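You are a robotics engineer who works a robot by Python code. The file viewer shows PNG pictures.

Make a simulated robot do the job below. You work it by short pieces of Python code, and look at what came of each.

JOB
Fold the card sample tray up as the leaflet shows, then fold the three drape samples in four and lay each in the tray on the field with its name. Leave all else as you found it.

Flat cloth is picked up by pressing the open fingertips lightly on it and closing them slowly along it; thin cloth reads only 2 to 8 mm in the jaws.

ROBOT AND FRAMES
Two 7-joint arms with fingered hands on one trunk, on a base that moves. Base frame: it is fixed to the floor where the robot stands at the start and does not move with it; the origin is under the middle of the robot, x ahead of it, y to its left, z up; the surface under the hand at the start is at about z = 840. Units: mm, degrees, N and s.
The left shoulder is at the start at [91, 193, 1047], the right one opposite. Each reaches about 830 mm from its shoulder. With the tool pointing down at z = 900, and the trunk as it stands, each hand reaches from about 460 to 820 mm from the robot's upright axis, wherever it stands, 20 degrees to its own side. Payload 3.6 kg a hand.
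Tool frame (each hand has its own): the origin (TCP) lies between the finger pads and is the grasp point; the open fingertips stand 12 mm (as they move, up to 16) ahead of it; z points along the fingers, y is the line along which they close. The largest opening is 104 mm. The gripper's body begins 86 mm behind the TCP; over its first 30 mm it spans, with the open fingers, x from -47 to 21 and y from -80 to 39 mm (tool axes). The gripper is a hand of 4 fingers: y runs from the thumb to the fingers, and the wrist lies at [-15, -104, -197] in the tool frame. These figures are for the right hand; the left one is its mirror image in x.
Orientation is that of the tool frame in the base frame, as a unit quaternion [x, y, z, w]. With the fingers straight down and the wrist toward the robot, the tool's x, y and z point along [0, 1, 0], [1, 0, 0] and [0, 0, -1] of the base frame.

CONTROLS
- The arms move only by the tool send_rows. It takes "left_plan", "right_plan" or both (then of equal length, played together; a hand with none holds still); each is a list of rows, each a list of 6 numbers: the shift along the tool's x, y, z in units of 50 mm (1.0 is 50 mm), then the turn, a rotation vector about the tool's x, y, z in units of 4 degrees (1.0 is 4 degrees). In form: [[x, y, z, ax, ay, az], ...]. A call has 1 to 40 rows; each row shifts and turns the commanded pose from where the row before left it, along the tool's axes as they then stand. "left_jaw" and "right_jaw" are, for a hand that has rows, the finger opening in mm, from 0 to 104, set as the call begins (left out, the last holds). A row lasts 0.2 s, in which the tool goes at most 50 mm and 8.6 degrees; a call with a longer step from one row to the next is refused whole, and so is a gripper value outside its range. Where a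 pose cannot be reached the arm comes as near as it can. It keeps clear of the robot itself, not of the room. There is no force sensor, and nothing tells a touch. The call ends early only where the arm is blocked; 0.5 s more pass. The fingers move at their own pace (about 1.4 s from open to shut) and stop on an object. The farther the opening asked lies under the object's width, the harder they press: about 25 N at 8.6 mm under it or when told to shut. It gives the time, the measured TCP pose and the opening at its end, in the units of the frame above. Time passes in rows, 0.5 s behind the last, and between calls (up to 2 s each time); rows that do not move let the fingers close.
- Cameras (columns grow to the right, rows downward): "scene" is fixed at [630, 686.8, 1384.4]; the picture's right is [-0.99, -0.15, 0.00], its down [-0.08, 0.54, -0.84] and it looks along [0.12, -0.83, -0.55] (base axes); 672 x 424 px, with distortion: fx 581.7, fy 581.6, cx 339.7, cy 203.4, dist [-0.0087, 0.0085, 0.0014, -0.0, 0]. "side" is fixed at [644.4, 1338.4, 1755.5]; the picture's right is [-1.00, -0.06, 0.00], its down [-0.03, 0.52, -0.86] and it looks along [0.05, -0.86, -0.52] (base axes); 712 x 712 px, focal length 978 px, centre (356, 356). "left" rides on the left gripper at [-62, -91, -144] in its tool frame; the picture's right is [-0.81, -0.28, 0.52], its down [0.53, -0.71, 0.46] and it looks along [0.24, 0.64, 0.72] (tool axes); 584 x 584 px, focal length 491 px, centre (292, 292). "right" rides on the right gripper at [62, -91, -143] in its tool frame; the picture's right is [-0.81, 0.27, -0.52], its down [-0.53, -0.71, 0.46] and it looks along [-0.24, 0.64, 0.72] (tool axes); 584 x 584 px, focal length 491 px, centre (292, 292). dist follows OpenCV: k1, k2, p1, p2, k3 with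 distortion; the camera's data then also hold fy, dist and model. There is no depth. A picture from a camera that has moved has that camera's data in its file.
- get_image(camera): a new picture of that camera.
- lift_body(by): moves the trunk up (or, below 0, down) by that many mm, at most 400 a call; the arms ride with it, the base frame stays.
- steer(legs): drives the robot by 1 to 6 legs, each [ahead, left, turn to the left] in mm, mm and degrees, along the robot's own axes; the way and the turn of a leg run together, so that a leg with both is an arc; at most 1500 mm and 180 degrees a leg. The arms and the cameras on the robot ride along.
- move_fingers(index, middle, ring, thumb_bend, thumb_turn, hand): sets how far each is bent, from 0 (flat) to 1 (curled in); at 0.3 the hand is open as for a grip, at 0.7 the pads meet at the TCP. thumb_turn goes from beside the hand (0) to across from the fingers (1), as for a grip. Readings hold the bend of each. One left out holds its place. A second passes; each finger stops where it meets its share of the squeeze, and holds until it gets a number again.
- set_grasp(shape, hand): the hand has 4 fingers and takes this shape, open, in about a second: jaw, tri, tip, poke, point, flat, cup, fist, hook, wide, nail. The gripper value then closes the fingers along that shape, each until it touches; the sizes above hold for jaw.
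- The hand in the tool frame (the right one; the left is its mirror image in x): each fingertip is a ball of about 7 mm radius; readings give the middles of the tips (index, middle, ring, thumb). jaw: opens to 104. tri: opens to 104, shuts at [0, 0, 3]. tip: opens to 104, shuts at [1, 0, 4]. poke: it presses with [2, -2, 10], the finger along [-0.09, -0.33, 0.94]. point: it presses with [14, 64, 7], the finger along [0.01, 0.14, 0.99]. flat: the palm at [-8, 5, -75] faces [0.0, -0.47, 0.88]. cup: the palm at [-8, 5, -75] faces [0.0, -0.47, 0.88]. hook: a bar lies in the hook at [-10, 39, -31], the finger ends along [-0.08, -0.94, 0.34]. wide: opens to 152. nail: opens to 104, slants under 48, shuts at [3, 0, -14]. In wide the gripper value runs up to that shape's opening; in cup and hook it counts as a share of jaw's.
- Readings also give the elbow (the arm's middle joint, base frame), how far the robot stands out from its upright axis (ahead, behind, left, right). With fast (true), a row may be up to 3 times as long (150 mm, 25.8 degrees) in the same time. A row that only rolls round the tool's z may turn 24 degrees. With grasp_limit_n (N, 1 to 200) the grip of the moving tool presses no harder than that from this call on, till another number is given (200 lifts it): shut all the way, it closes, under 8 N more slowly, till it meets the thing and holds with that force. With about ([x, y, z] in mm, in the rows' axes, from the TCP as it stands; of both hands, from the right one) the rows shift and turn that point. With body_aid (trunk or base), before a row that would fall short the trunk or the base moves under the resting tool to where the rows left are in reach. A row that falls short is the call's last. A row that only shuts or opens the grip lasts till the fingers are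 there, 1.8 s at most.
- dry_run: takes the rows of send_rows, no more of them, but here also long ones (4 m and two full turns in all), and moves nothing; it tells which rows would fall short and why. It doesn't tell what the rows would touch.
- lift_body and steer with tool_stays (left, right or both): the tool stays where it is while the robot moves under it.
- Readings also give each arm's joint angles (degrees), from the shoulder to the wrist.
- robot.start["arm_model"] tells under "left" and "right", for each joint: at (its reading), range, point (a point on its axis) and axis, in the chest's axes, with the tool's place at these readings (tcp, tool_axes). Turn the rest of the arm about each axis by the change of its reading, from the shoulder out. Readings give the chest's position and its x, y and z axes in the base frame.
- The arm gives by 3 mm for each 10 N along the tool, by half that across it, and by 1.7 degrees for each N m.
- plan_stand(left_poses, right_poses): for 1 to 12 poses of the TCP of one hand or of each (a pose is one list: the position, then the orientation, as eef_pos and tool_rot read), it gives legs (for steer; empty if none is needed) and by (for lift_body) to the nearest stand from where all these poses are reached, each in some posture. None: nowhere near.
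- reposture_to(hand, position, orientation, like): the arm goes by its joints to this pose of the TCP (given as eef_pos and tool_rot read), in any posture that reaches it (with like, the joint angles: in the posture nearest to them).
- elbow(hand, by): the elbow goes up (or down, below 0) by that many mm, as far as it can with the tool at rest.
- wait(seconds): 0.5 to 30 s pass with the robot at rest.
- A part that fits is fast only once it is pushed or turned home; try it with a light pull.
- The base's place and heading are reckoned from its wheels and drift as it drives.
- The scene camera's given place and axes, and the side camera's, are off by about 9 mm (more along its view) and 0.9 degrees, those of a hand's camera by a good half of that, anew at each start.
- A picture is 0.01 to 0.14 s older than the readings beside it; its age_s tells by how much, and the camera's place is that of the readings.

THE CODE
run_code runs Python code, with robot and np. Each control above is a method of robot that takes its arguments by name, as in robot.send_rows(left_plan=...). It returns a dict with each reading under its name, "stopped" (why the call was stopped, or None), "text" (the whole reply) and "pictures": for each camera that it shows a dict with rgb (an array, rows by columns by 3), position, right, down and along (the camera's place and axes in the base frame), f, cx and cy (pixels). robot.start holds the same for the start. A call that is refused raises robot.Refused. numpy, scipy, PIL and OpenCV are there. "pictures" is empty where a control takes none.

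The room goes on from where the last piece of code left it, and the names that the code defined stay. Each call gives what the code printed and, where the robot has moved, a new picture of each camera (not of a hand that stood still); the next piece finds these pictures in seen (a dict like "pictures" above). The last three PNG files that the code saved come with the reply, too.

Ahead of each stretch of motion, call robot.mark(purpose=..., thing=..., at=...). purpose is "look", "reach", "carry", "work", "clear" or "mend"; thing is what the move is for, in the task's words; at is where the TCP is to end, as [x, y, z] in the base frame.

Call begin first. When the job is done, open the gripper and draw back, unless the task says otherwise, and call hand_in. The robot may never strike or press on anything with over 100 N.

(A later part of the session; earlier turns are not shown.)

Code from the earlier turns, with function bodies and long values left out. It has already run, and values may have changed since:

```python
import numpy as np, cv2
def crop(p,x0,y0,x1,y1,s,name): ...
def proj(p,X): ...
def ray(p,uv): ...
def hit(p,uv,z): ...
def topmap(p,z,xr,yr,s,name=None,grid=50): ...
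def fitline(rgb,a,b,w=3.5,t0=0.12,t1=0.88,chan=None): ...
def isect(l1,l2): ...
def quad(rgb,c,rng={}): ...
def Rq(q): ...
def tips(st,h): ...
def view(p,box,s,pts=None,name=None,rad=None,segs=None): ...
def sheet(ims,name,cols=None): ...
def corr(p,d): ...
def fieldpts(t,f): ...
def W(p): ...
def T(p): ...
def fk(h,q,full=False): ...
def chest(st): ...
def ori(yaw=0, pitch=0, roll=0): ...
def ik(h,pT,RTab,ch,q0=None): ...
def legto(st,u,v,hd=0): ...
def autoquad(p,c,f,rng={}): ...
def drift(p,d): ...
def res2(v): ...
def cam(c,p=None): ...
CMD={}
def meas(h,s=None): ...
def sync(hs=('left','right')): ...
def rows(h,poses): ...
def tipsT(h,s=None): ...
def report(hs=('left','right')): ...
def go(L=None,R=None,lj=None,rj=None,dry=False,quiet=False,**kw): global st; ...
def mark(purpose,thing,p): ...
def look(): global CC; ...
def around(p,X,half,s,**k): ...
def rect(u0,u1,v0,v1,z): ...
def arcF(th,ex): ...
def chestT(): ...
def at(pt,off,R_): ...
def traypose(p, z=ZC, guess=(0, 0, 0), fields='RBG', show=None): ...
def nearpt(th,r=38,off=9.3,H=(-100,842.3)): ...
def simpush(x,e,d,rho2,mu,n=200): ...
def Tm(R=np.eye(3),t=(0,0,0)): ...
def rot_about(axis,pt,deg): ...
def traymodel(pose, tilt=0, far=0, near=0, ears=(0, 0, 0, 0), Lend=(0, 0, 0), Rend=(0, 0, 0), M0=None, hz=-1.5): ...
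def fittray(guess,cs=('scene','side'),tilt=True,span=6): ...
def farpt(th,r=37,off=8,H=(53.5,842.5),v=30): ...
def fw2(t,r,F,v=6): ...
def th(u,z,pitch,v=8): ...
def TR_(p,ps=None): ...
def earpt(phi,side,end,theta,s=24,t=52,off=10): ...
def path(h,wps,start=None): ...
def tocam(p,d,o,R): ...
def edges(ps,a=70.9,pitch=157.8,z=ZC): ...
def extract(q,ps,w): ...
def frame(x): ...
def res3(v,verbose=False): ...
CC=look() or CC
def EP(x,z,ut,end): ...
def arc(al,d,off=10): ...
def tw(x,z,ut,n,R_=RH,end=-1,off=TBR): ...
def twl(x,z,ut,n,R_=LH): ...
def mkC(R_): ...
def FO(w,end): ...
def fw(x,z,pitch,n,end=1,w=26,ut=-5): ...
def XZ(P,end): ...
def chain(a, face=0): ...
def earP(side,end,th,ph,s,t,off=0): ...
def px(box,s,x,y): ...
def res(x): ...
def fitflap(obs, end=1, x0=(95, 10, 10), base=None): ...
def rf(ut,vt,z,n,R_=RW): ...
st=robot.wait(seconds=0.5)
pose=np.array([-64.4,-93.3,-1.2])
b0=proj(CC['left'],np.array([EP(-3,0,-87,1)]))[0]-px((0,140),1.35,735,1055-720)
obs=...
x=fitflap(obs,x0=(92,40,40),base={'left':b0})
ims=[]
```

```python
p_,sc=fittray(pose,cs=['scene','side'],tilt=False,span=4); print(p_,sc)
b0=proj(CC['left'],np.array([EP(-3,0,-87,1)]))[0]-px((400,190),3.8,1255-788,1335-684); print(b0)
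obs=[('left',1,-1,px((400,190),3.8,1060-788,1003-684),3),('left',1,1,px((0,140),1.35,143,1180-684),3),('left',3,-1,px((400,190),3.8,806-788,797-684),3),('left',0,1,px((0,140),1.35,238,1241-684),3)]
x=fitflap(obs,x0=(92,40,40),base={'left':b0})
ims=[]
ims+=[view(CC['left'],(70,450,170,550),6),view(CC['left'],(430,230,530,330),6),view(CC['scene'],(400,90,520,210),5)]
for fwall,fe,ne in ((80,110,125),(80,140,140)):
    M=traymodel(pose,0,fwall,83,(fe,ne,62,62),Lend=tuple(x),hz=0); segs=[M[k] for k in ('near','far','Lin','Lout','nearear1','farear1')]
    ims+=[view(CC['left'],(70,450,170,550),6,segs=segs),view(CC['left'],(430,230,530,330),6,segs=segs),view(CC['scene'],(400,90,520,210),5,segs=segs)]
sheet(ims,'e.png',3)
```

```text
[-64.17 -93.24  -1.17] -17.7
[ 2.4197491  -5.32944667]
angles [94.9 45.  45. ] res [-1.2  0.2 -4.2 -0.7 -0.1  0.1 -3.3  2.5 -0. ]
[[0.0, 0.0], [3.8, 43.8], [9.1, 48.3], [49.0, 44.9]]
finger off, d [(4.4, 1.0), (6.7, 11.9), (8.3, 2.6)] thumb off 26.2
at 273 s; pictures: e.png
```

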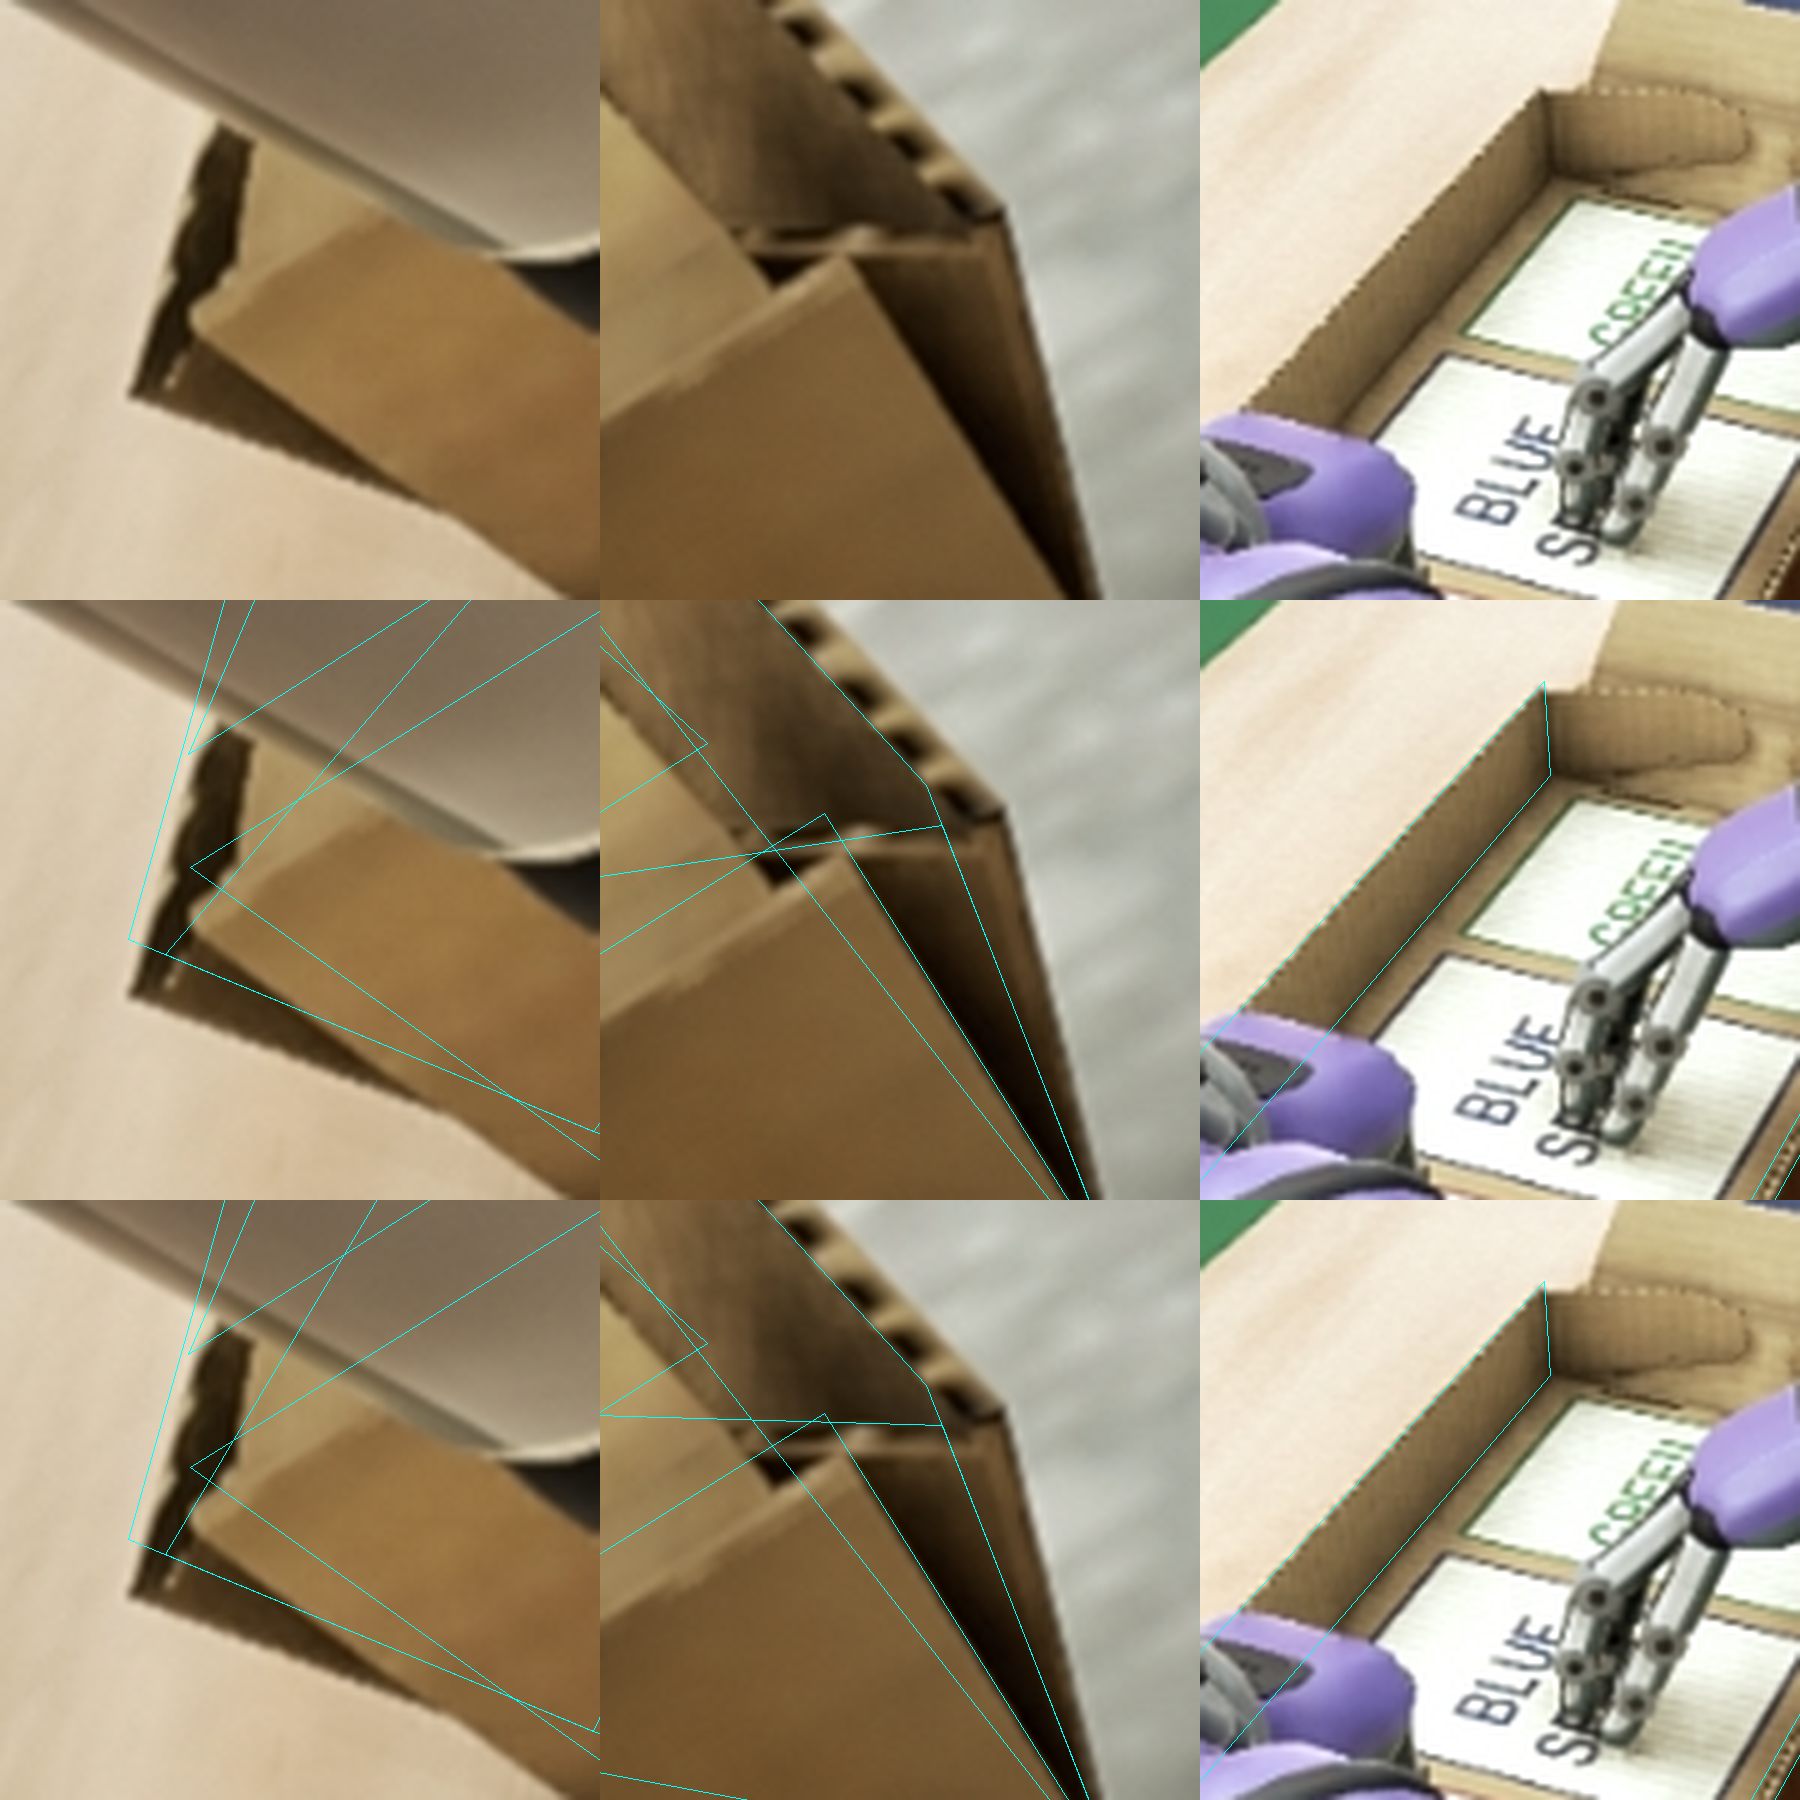

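```python
mark('work','card sample tray: hold the long walls up through the left ears',fw(33,41,-15,2,w=24)[0])
go(L=[fw(16,50,-18,1,w=24),fw(33,50,-16,3,w=24),fw(33,41,-15,2,w=24)])
print(XZ(tipsT('left'),1)); report(['right'])
def fr(x,z,pitch,n,w=34): return fw(x,z,pitch,n,end=-1,w=w)
p0=CMD['right'][0]
H1=[(p0+[0,0,8],None,3),(p0+[0,0,18],None,2),(p0+[5,-8,62],ori(18,8),2)]
H2=[((-95,-270,985),ori(55,-12),6),fr(-84,112,-33,6),fr(-74,74,-36,3)]
H3=[fr(-62,68,-38,1),fr(-42,79,-42,2),fr(-20,85,-44,2),fr(0,83,-44,2),fr(13,77,-43,2),fr(22,68,-38,2),fr(26,57,-30,2)]
r=go(R=H1+H2+H3,dry=True)
look()
ims=[]
M=traymodel(pose,0,82,84,(140,140,62,62),Lend=(96,45,45),Rend=(54,3,3),hz=0); segs=[M[k] for k in ('near','far','R_in','R_out','nearear-1','farear-1')]
for c,box,s in (('scene',(400,70,580,210),4.5),('right',(0,0,300,230),2.6),('left',(0,40,584,584),1.2),('side',(440,220,590,350),5)):
    ims.append(view(CC[c],box,s,segs=segs if c in('scene','side') else None))
sheet(ims,'e.png',2)
```

```text
t 274.4 stopped None
left pos [-64.7 140.1 896.5] err [-0.2 -0.1 13.6] rot err [-0.9 -0.9  0.2] open 22.8 q [103.4, 53.3, -56.8, 93.1, 120.6, -74.4, -56.8]
   tips [[-70.9, 126.7, 897.1], [-54.6, 119.4, 898.4], [-37.4, 121.3, 901.9], [-63.7, 158.5, 887.8]] tool [[-5.9, 13.2, 3.0], [10.5, 20.2, 3.9], [27.8, 18.9, 0.2], [0.6, -20.1, 3.3]]
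>> left joints allow a turn about the tool's z of: [130.0, -230.0]
[[ 27.2  54.1 -11.1]
 [ 34.2  55.4   5.3]
 [ 31.8  58.9  22.5]
 [ -4.8  44.8  -4.5]]
t 274.4 stopped None
right pos [-147.5  -80.2  859.1] err [ 1.3  0.2 11. ] rot err [ 0.5 -3.9 -0.1] open 55.3 q [105.6, 43.4, -64.6, 135.3, 58.1, -97.6, 66.3]
   tips [[-92.4, -59.3, 850.6], [-76.7, -73.3, 851.0], [-82.1, -91.1, 853.0], [-160.7, -73.6, 860.1]] tool [[6.1, 59.2, 2.2], [-11.4, 70.7, 0.7], [-27.3, 60.8, -0.1], [9.8, -11.1, 0.1]]
>> left joints allow a turn about the tool's z of: [130.0, -230.0]
right rows 35 max step [41.1  7. ]
right hand would fall short: row 18, 19 (row 18: joint 6 at its end (1 is at the shoulder); short by 5.0 mm and 1.0 degrees; another posture of the arm reaches the last pose; with body_aid the robot looks for a place from which the rows are in reach)
right fingertips at the last pose, as now bent (base frame): [[452.0, -399.0, 919.0], [472.0, -396.0, 927.0], [484.0, -412.0, 922.0], [427.0, -456.0, 887.0]]
at 274 s; pictures: scene, left, side, e.png
```

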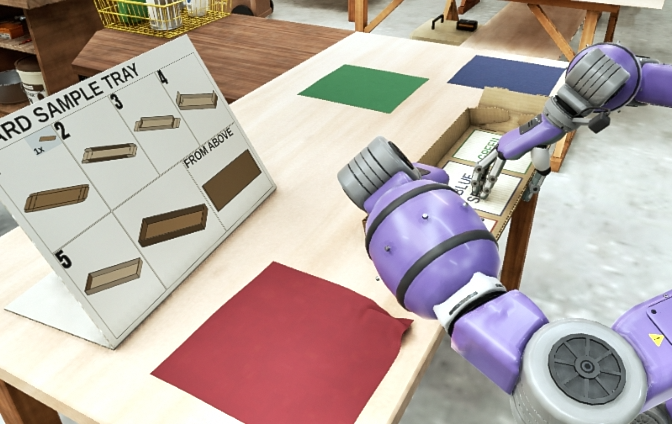

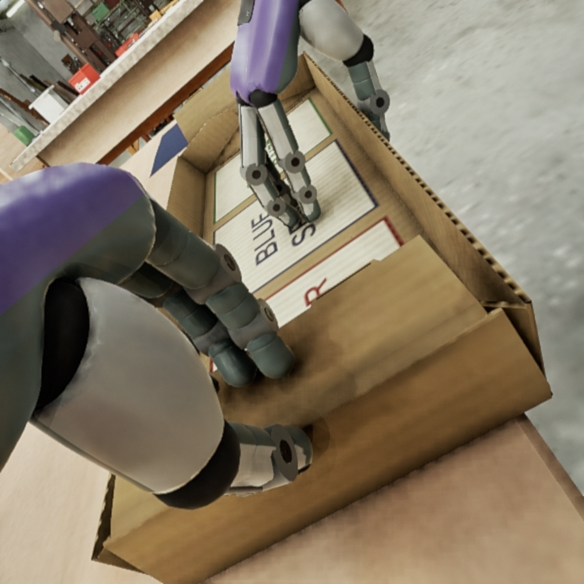

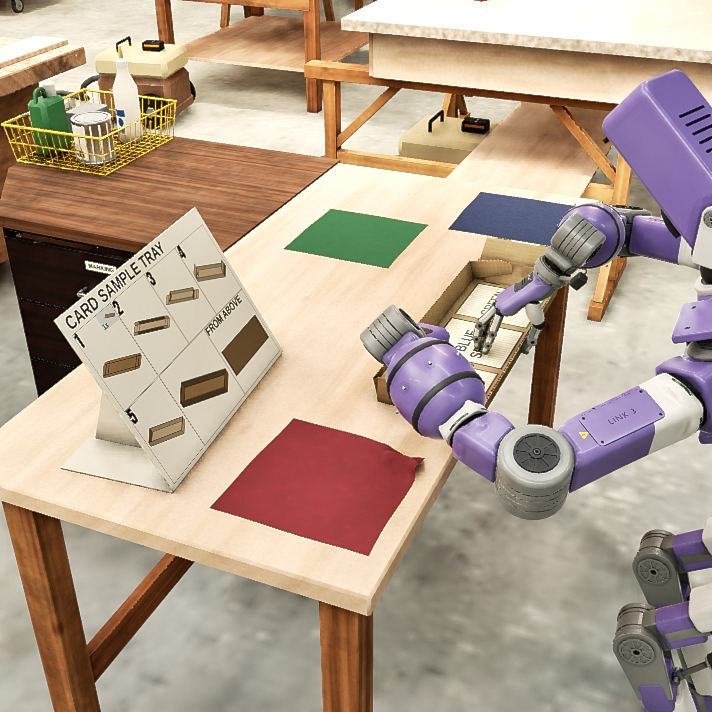

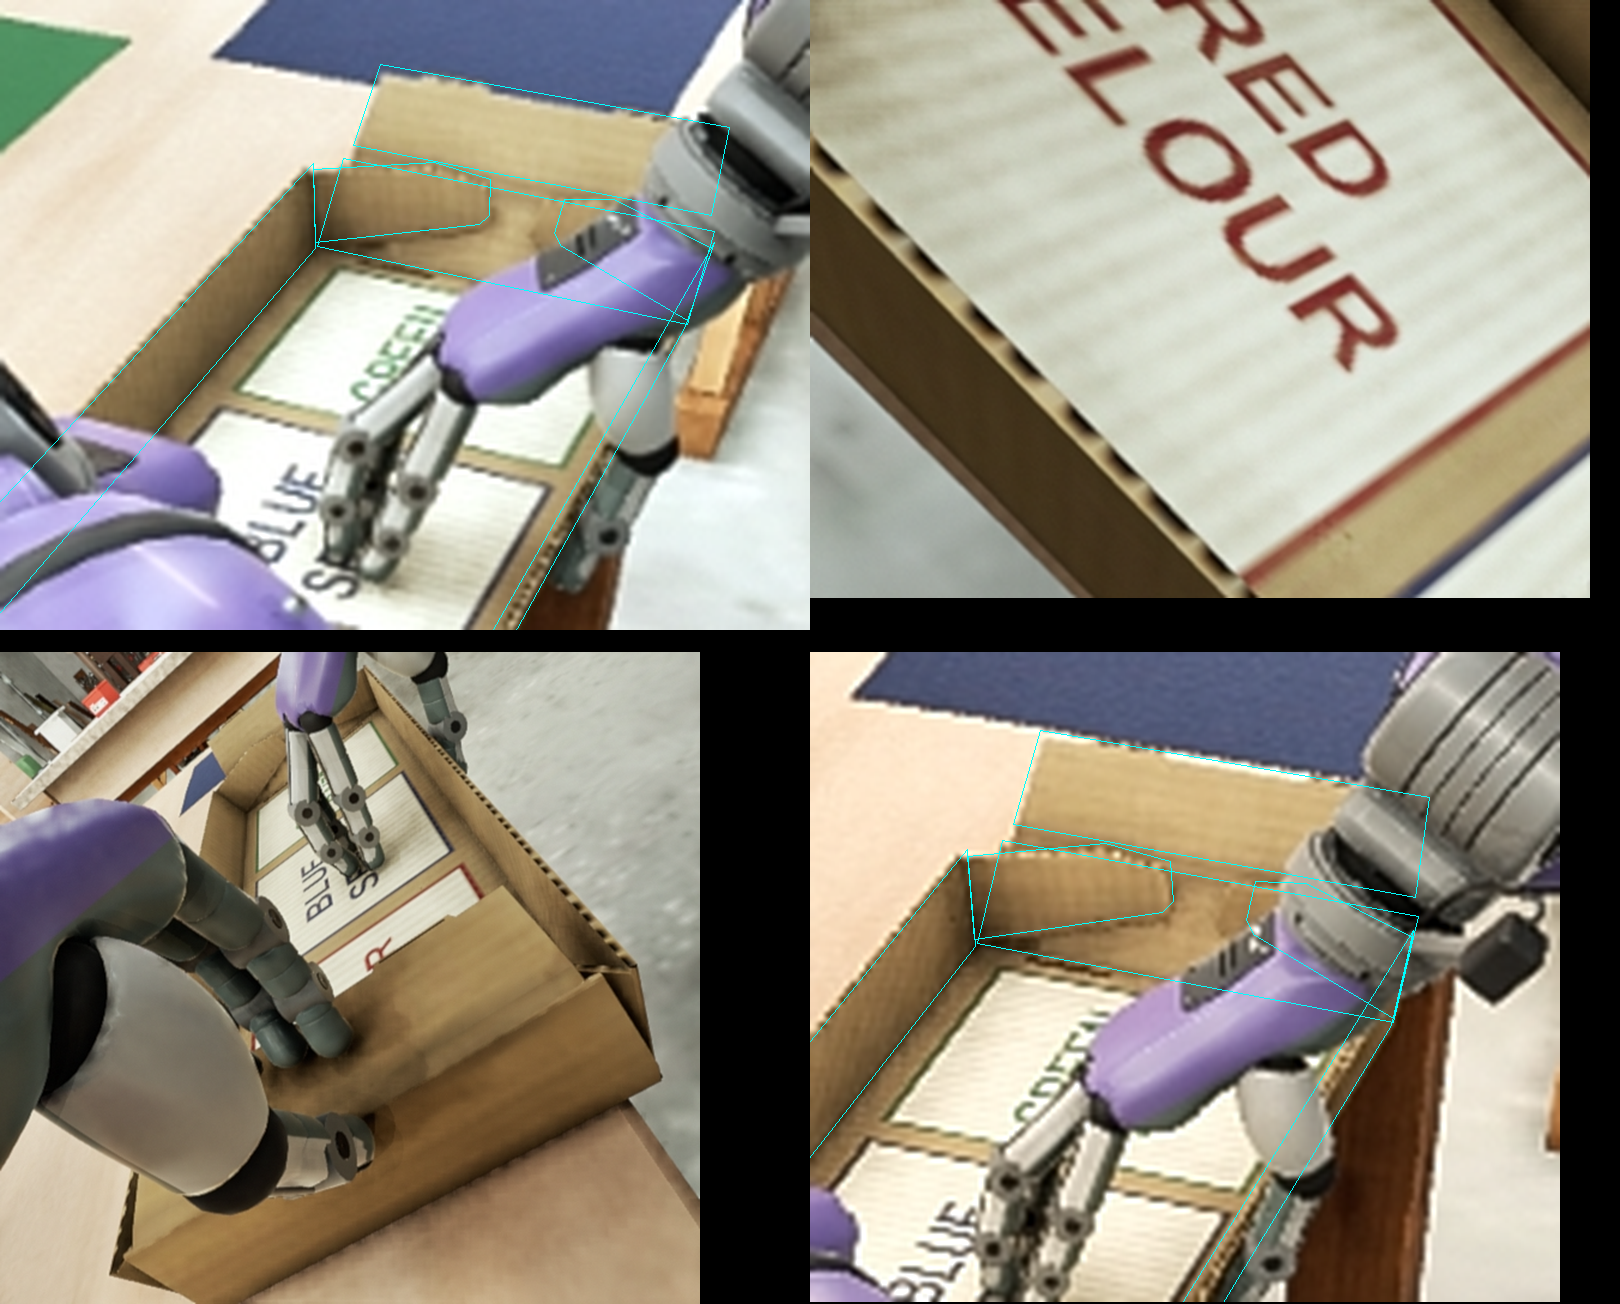

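```python
def fr(x,z,pitch,n,w=34,dy=0):
    R_=ori(90+pose[2]+dy,pitch); return (at(EP(x,z,-5,-1),FO(w,-1),R_),R_,n)
H2=[((-95,-270,975),ori(52,-8),6),fr(-72,108,-24,6,dy=-10),fr(-74,78,-34,2,dy=-3),fr(-66,68,-37,1)]
H3=[fr(-42,79,-42,2),fr(-20,85,-44,2),fr(0,83,-44,2),fr(13,77,-43,2),fr(22,68,-38,2),fr(26,57,-30,2)]
r=go(R=H1+H2+H3,dry=True)
q=np.array(st['right_joint angles'])
for w in H2+H3:
    q,e,m=ik('right',w[0],w[1],chestT(),q); print(np.round(w[0]),q.round(),round(e,1),round(m))
```

```text
right rows 34 max step [40.6  6.2]
right hand would fall short: row 21, 22 (row 21: joint 6 at its end (1 is at the shoulder); short by 13.0 mm and 5.0 degrees; another posture of the arm reaches the last pose; with body_aid the robot looks for a place from which the rows are in reach)
right fingertips at the last pose, as now bent (base frame): [[452.0, -399.0, 919.0], [471.0, -396.0, 927.0], [483.0, -412.0, 922.0], [426.0, -456.0, 887.0]]
[ -95 -270  975] [101.  76. -41. 109. 108. -73. -20.] 0.0 35
[ -81. -435.  945.] [ 112.   65.  -52.   44.  131. -109.  -85.] 0.0 6
[ -78. -436.  911.] [ 124.   58.  -98.   24.  164. -115. -106.] 7.9 0
[ -76. -428.  900.] [ 120.   58.  -94.   25.  164. -115. -107.] 13.6 0
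[ -76. -403.  909.] [ 115.   58.  -84.   28.  164. -115. -103.] 7.3 0
[ -75. -380.  914.] [ 108.   57.  -64.   32.  154. -115.  -97.] 0.1 0
[ -75. -360.  912.] [  93.   54.  -31.   43.  137. -113.  -87.] 0.0 2
[ -75. -347.  907.] [  89.   55.  -29.   48.  137. -110.  -85.] 0.0 5
[ -75. -340.  899.] [  89.   57.  -31.   54.  136. -106.  -85.] 0.0 9
[ -75. -337.  891.] [  92.   60.  -38.   60.  133. -102.  -84.] 0.0 13
at 274 s; pictures: scene, side
```

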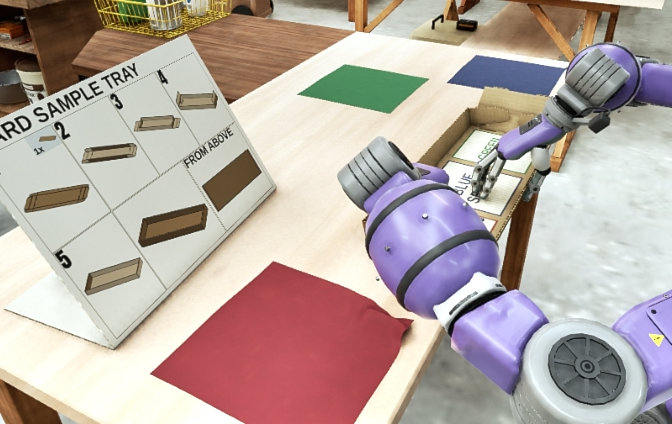

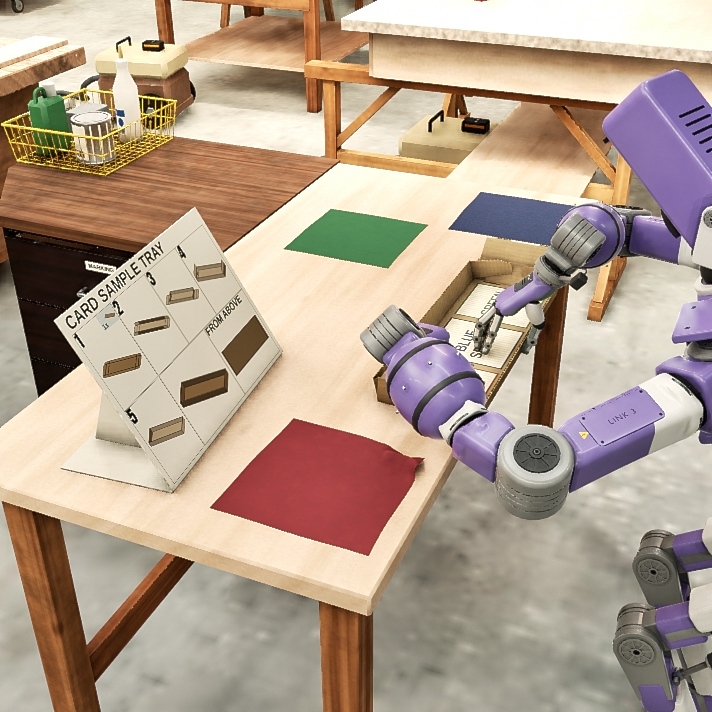

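```python
def fr(x,z,pitch,n,w=34,dy=0,ut=-11):
    R_=ori(90+pose[2]+dy,pitch); return (at(EP(x,z,ut,-1),FO(w,-1)+[6,0,0],R_),R_,n)
H2=[((-95,-270,975),ori(48,-8),6),fr(-72,108,-26,6,dy=-22),fr(-74,78,-35,2,dy=-22),fr(-66,68,-37,1,dy=-22)]
H3=[fr(-42,80,-40,2,dy=-20),fr(-20,86,-41,2,dy=-16),fr(0,84,-41,2,dy=-11),fr(13,77,-40,2,dy=-6),fr(22,68,-36,2,dy=-3),fr(26,57,-29,2,dy=0)]
r=go(R=H1+H2+H3,dry=True)
q=np.array(st['right_joint angles'])
for w in H2+H3:
    q,e,m=ik('right',w[0],w[1],chestT(),q); print(np.round(w[0]),q.round(),round(e,1),round(m))
if 'every row' in r['text']:
    mark('clear','card sample tray: near long wall',H1[-1][0])
    go(R=H1,rj=104,quiet=True)
    mark('reach','card sample tray: right inner wall',H2[-1][0])
    go(R=H2,rj=34)
    report(['left']); print(XZ(tipsT('right'),-1))
    look()
    p_,sc=fittray(pose,cs=['scene','side'],tilt=False,span=6); print(p_,sc)
    ims=[]
    M=traymodel(p_,0,80,80,(140,140,62,62),Lend=(96,45,45),Rend=(54,3,3),hz=0); segs=[M[k] for k in ('near','far','R_in','R_out','nearear-1','farear-1')]
    for c,box,s in (('scene',(420,60,600,200),4.5),('right',(0,0,584,584),1.2),('left',(0,0,584,584),1.2),('side',(440,210,590,340),5)):
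        ims.append(view(CC[c],box,s,segs=segs if c in('scene','side') else None))
    sheet(ims,'e.png',2)
```

```text
right rows 34 max step [40.7  5.7]
every row is in reach
right fingertips at the last pose, as now bent (base frame): [[452.0, -399.0, 918.0], [472.0, -396.0, 926.0], [484.0, -411.0, 921.0], [426.0, -456.0, 887.0]]
[ -95 -270  975] [100.  77. -41. 111. 106. -72. -15.] 0.0 33
[ -86. -436.  944.] [ 87.  71. -24.  61. 128. -97. -73.] 0.0 18
[ -85. -437.  911.] [ 74.  65.  -9.  56. 129. -99. -78.] 0.0 16
[ -85. -428.  900.] [ 69.  63.  -4.  58. 128. -98. -79.] 0.0 17
[ -83. -404.  911.] [ 67.  61.  -1.  62. 129. -97. -76.] 0.0 18
[ -81. -382.  916.] [ 70.  60.  -4.  63. 131. -98. -75.] 0.0 17
[ -79. -362.  914.] [  75.   59.  -11.   62.  133. -100.  -77.] 0.0 15
[ -77. -349.  908.] [  81.   58.  -19.   59.  134. -102.  -80.] 0.0 13
[ -76. -340.  900.] [  85.   59.  -27.   60.  134. -102.  -82.] 0.0 13
[ -75. -337.  892.] [  92.   60.  -39.   61.  133. -101.  -84.] 0.0 14
t 280.9 stopped None
right pos [ -85.4 -433.4  906.4] err [-0.4 -5.2  6.6] rot err [ 0.6 -0.6 -0.6] open 35.1 q [80.1, 74.0, -34.3, 58.0, 149.0, -89.7, -86.7]
   tips [[-82.3, -413.3, 917.9], [-67.1, -418.4, 917.7], [-52.6, -426.1, 921.8], [-92.7, -449.0, 888.8]] tool [[5.3, 22.6, 2.9], [-10.7, 23.6, 4.0], [-27.1, 25.1, 0.1], [0.5, -24.4, 3.3]]
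>> right joints allow a turn about the tool's z of: [20.0, -30.0]
t 280.9 stopped None
left pos [-63.6 133.5 895.1] err [ 1.  -6.7 12.2] rot err [-1.3 -1.2 -0. ] open 25.4 q [103.5, 53.1, -56.6, 93.7, 120.7, -73.8, -56.6]
   tips [[-70.3, 114.8, 896.2], [-52.5, 112.3, 897.4], [-36.3, 114.7, 900.8], [-62.9, 151.9, 887.1]] tool [[-6.3, 18.4, 4.1], [11.6, 20.7, 3.9], [27.8, 18.9, 0.2], [0.1, -19.9, 2.5]]
>> right joints allow a turn about the tool's z of: [20.0, -30.0]
[[ -73.3   74.9  -11.2]
 [ -78.1   74.7    4.1]
 [ -85.5   78.8   18.8]
 [-109.2   45.8  -20.9]]
[ -63.91 -102.2    -1.14] -18.3
at 281 s; pictures: scene, right, left, side, e.png
```

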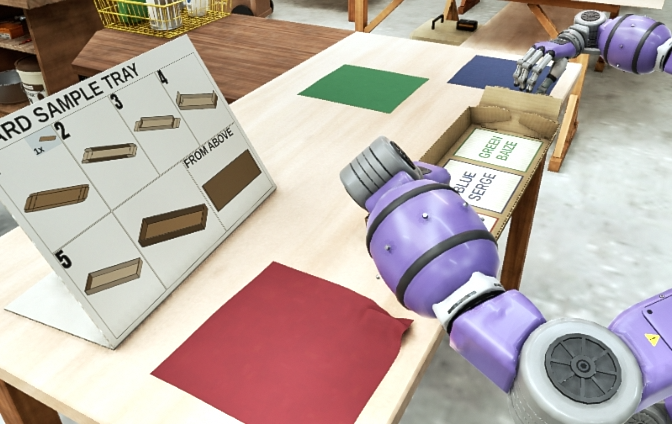

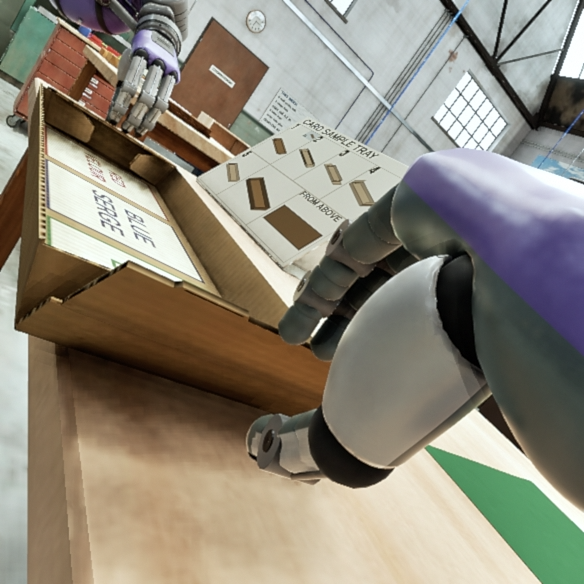

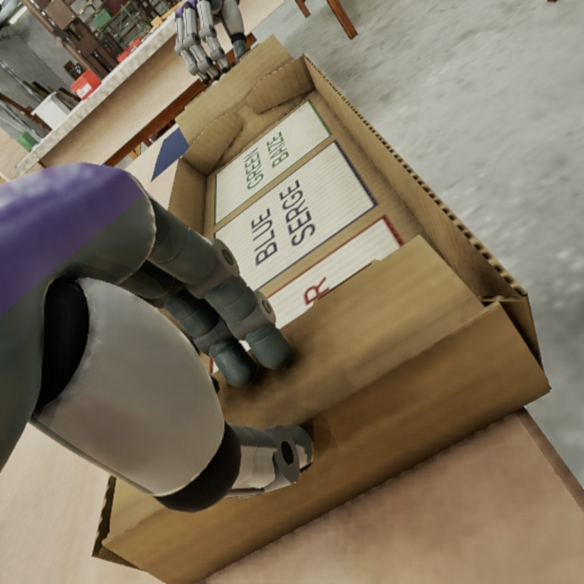

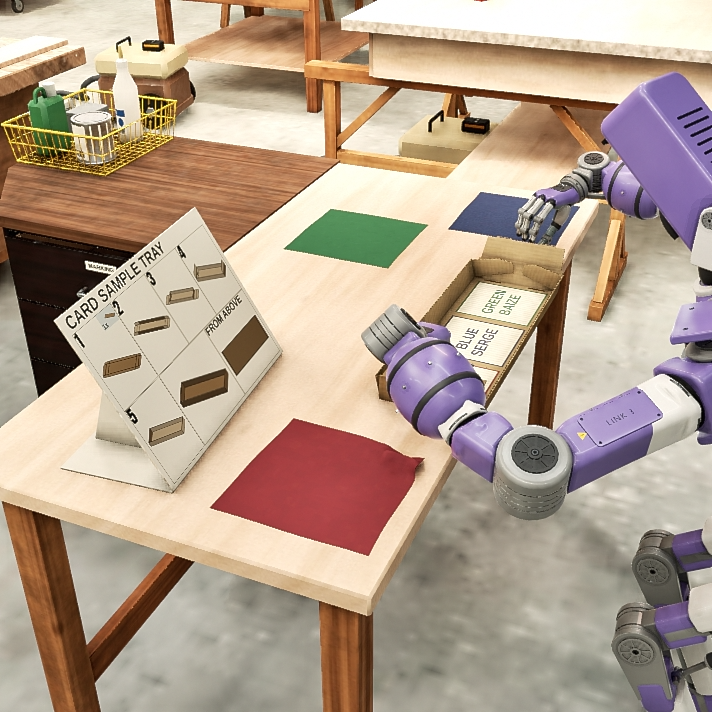

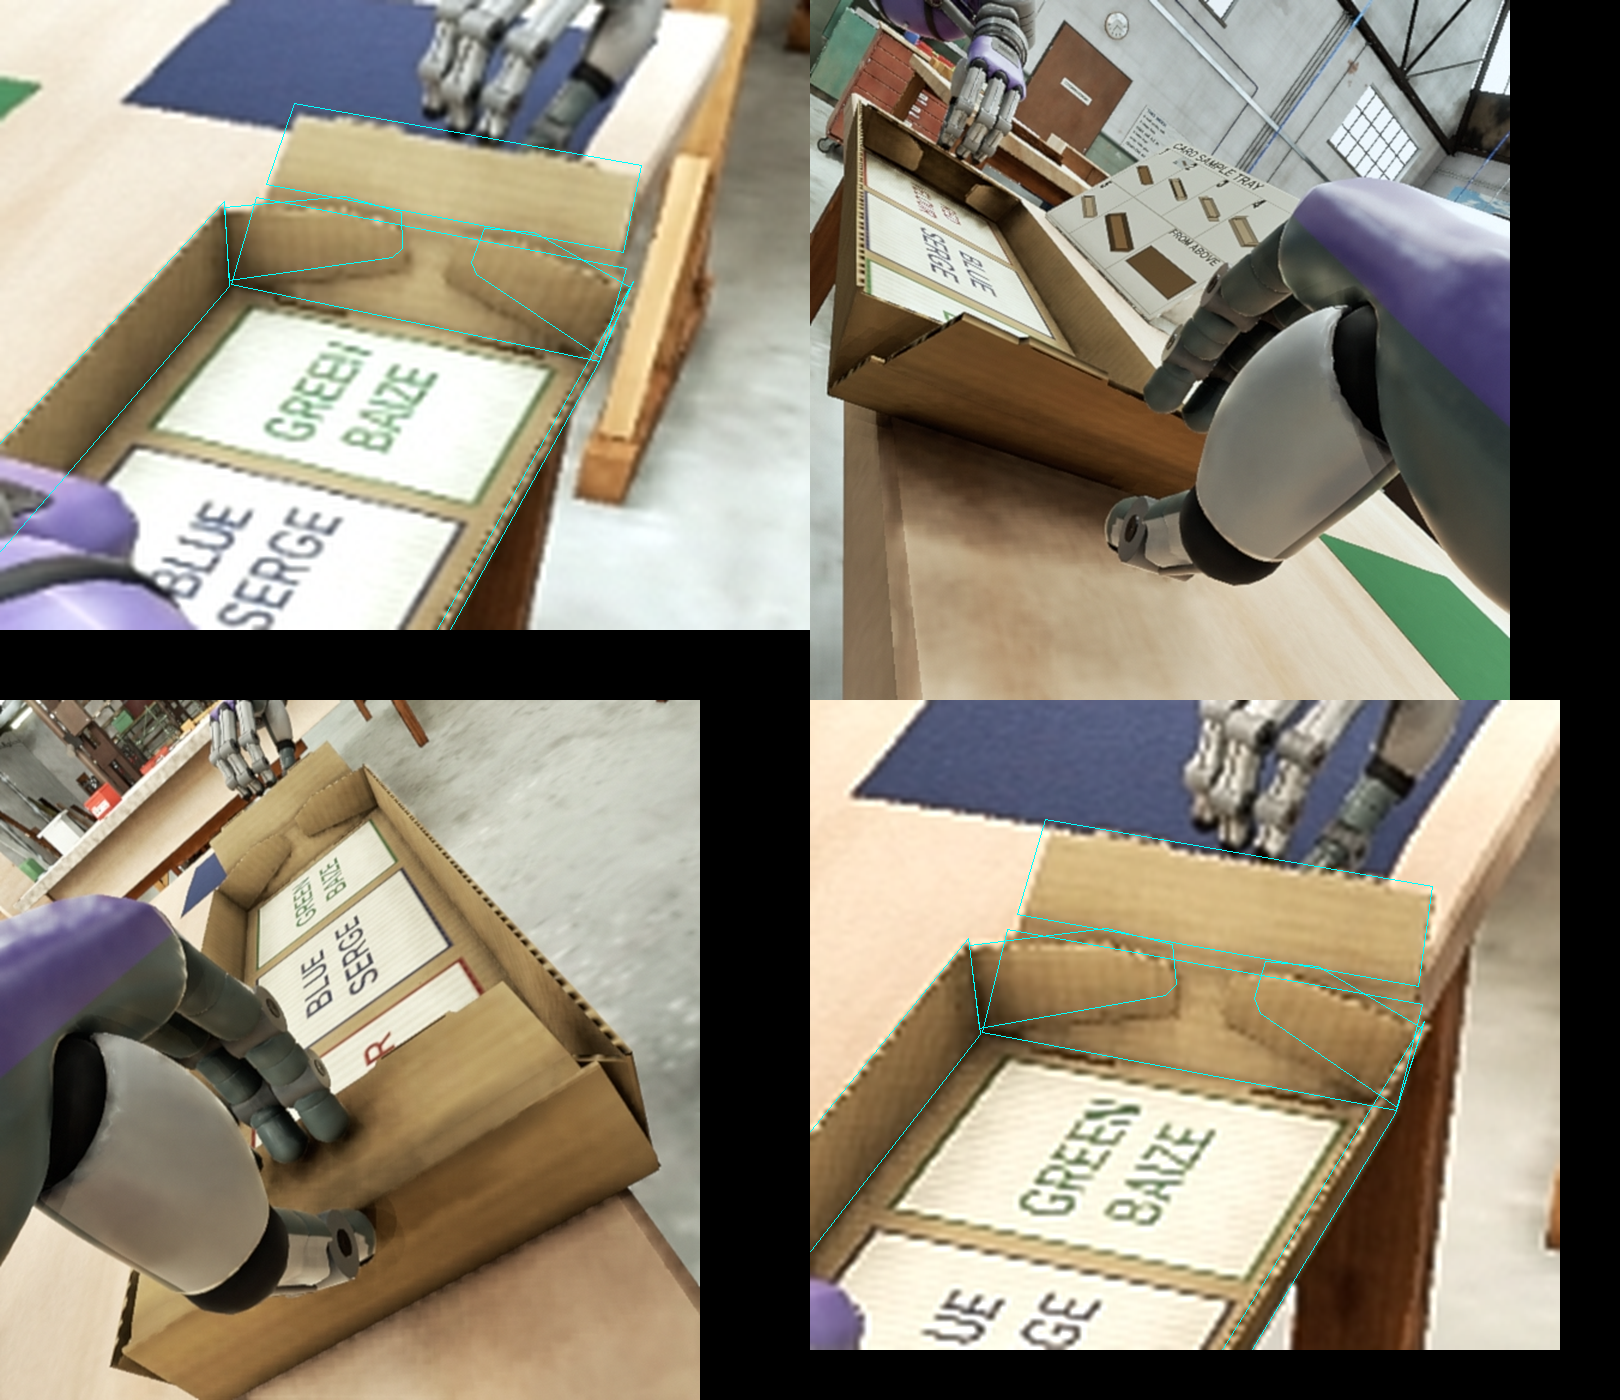

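```python
print(st['text'])
st=robot.wait(seconds=0.5); report(); print(st['chest position'],st['chest axes'],st['robot x, y, heading'])
look()
for cs in (['scene'],['side'],['left'],['right']): print(fittray((-64,-102,-1.1),cs=cs,tilt=False,span=4))
```

```text
t: 280.9
left_eef_pos: [607.9, -11.3, 895.1]
left_tool_rot: [0.973, -0.181, -0.015, 0.141]
left_opening: 25.4
left_shape: jaw
left_bend: [0.62, 0.59, 0.61, 0.6, 1.0]
left_fingertips: [[-6.3, 18.4, 4.1], [11.6, 20.7, 3.9], [27.8, 18.9, 0.2], [0.1, -19.9, 2.5]]
left_joint angles: [103.5, 53.1, -56.6, 93.7, 120.7, -73.8, -56.6]
left_elbow: [494.9, 342.8, 981.3]
right_eef_pos: [396.6, -537.8, 906.4]
right_tool_rot: [0.35, 0.879, 0.3, 0.122]
right_opening: 35.1
right_shape: jaw
right_bend: [0.59, 0.57, 0.57, 0.56, 1.0]
right_fingertips: [[5.3, 22.6, 2.9], [-10.7, 23.6, 4.0], [-27.1, 25.1, 0.1], [0.5, -24.4, 3.3]]
right_joint angles: [80.1, 74.0, -34.3, 58.0, 149.0, -89.7, -86.7]
right_elbow: [75.9, -480.9, 987.9]
right joints allow a turn about the tool's z of: [20.0, -30.0]
trunk travel left (down, up): [-275.0, 261.0]
robot x, y, heading: [73.9, 37.6, -20.0]
stands out: [582.0, 290.0, 502.0, 679.0]
chest position: [143.7, 13.5, 1056.4]
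chest axes: [[0.765, -0.2787, -0.5806], [0.343, 0.9393, 0.0011], [0.5451, -0.2, 0.8142]]
t 281.4 stopped None
left pos [-63.5 135.1 894.4] err [ 1.  -5.  11.5] rot err [-1.4 -1.   0. ] open 23.7 q [103.5, 53.1, -56.6, 93.6, 120.7, -74.0, -56.5]
   tips [[-70.5, 116.1, 896.5], [-52.0, 116.5, 895.7], [-36.2, 116.4, 900.1], [-62.9, 153.5, 886.4]] tool [[-6.6, 19.0, 3.3], [11.9, 17.9, 4.1], [27.8, 18.9, 0.2], [0.1, -19.9, 2.5]]
right pos [ -83.9 -428.8  902.6] err [ 1.  -0.6  2.8] rot err [ 0.4 -0.4 -0.5] open 34.2 q [79.7, 74.0, -34.5, 58.5, 149.0, -89.3, -86.9]
   tips [[-80.8, -403.8, 914.5], [-66.6, -416.3, 914.6], [-51.2, -421.3, 917.9], [-90.5, -445.6, 885.2]] tool [[7.1, 26.4, 5.2], [-10.9, 21.9, 1.7], [-27.1, 25.1, 0.1], [-0.7, -24.9, 2.8]]
[144.3, 14.8, 1056.8] [[0.7647, -0.2782, -0.5812], [0.3423, 0.9396, 0.0007], [0.5459, -0.1995, 0.8137]] [74.0, 37.8, -19.9]
(array([ -63.95, -100.82,   -1.2 ]), np.float64(-17.9))
(array([ -64.05, -101.79,   -1.13]), np.float64(-18.9))
(array([ -64.16, -104.5 ,   -1.39]), np.float64(-9.1))
(array([ -66.03, -107.45,   -1.61]), np.float64(-16.1))
at 281 s; pictures: scene, right, side
```

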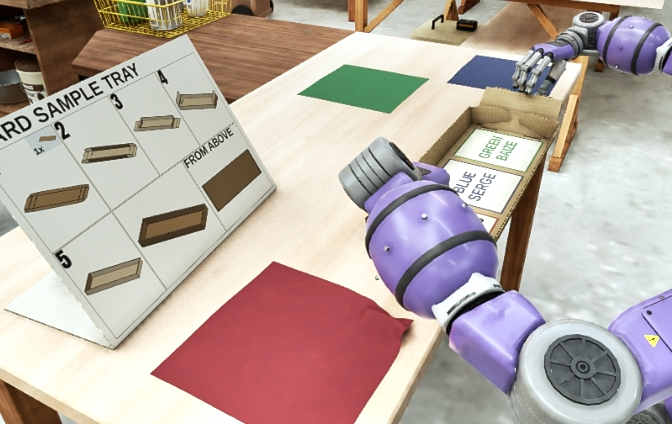

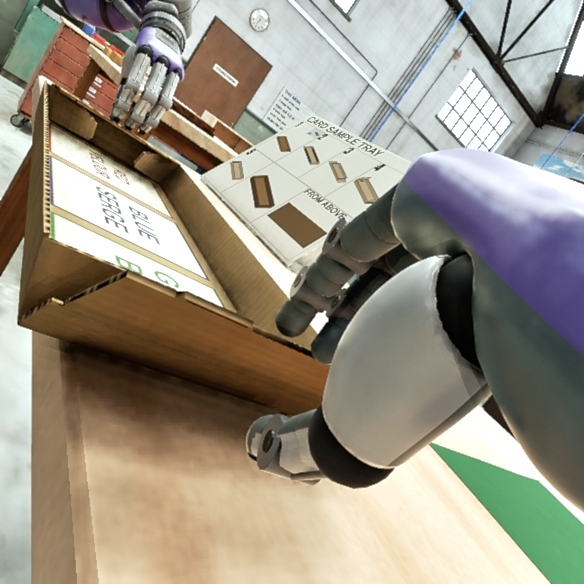

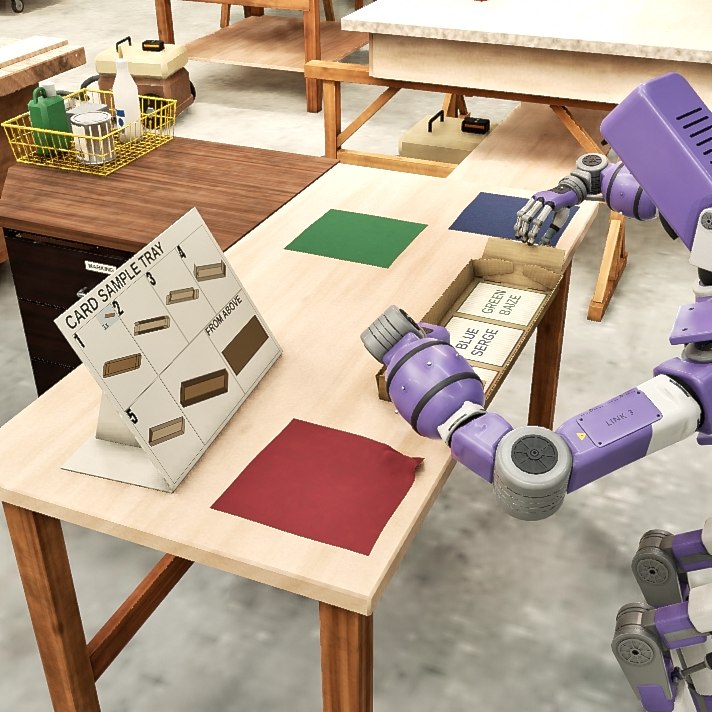

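```python
pose=np.array([-64.0,-101.3,-1.16])
print(XZ(tipsT('right'),-1))
ims=[]
for a in (48,54):
    M=traymodel(pose,0,80,84,(140,140,62,62),Lend=(96,45,45),Rend=(a,2,2),hz=0); segs=[M[k] for k in ('near','far','R_in','R_out','B')]
    for c,box,s in (('right',(0,150,400,420),2.2),('scene',(470,60,580,150),6.5)):
        ims.append(view(CC[c],box,s,segs=segs,pts=tipsT('right'),rad=7))
sheet(ims,'e.png',2)
```

```text
[[-55.8  71.5 -10.7]
 [-67.9  71.6   3.8]
 [-72.7  74.9  19.3]
 [-97.8  42.2 -19.5]]
at 281 s; pictures: e.png
```

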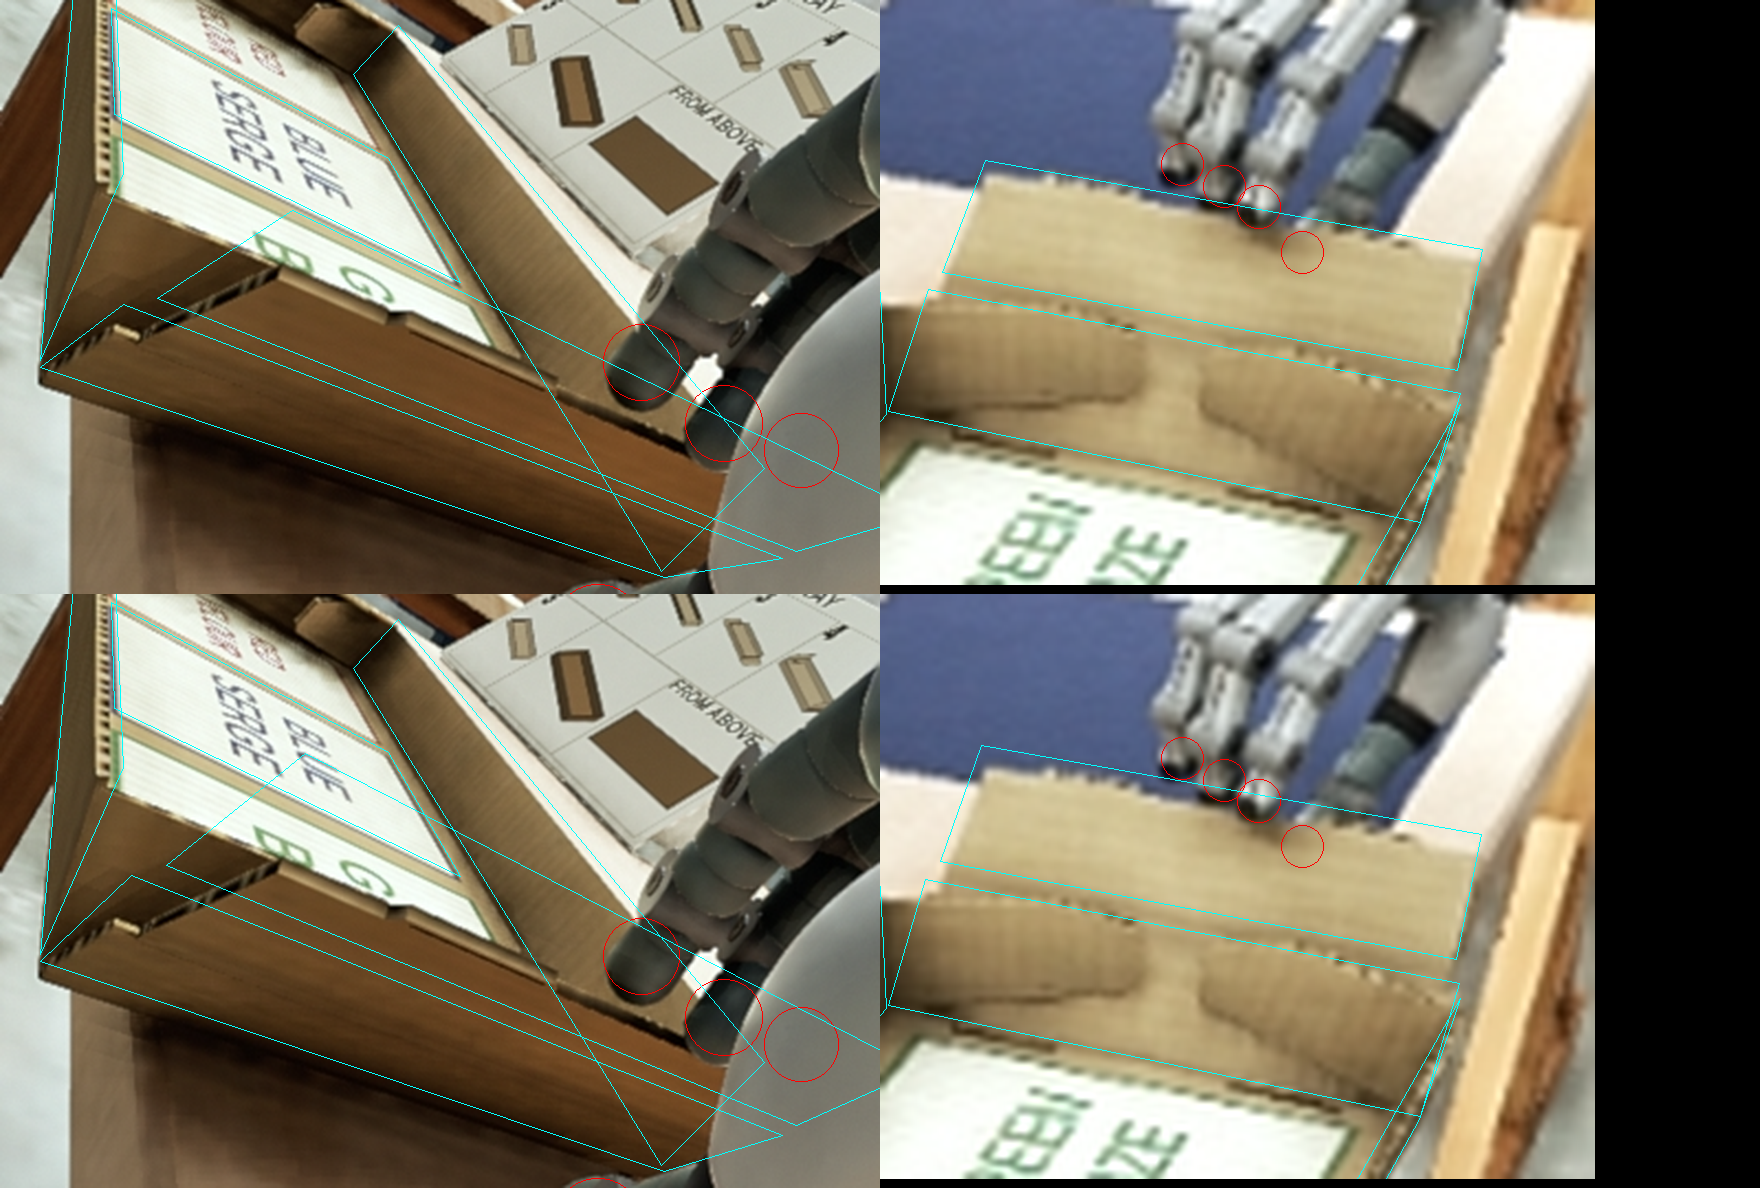

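```python
H2b=[fr(-76,84,-36,1,dy=-22),fr(-90,68,-36,1,dy=-22),fr(-85,50,-36,1,dy=-22),fr(-74,48,-37,1,dy=-22)]
H3=[fr(-58,62,-39,2,dy=-21),fr(-40,77,-40,2,dy=-20),fr(-20,84,-41,2,dy=-16),fr(-1,83,-41,2,dy=-11),fr(12,77,-40,2,dy=-6),fr(21,68,-36,2,dy=-3),fr(25,57,-29,2,dy=0)]
r=go(R=H2b+H3,dry=True)
if 'every row' in r['text']:
    mark('mend','card sample tray: get behind the right inner wall',H2b[-1][0])
    go(R=H2b+H3[:2])
    print(XZ(tipsT('right'),-1))
```

```text
right rows 18 max step [24.5  3.8]
every row is in reach
right fingertips at the last pose, as now bent (base frame): [[439.0, -433.0, 901.0], [454.0, -444.0, 902.0], [470.0, -448.0, 905.0], [429.0, -478.0, 878.0]]
t 283.5 stopped None
right pos [ -81.3 -408.   907.1] err [ 1.5  1.8 -0.5] rot err [-0.5 -0.   0.2] open 34.3 q [77.2, 72.7, -31.0, 61.4, 149.4, -89.1, -85.9]
   tips [[-79.9, -386.3, 918.5], [-64.2, -392.4, 919.4], [-49.1, -399.5, 923.1], [-86.8, -424.5, 889.1]] tool [[6.4, 23.2, 4.4], [-10.5, 23.7, 3.7], [-27.1, 25.1, 0.1], [-0.7, -24.9, 2.8]]
>> right joints allow a turn about the tool's z of: [20.0, -30.0]
[[-38.3  75.5 -10.1]
 [-44.1  76.4   5.7]
 [-50.8  80.1  20.9]
 [-76.6  46.1 -16.3]]
at 284 s; pictures: scene, right, side
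```

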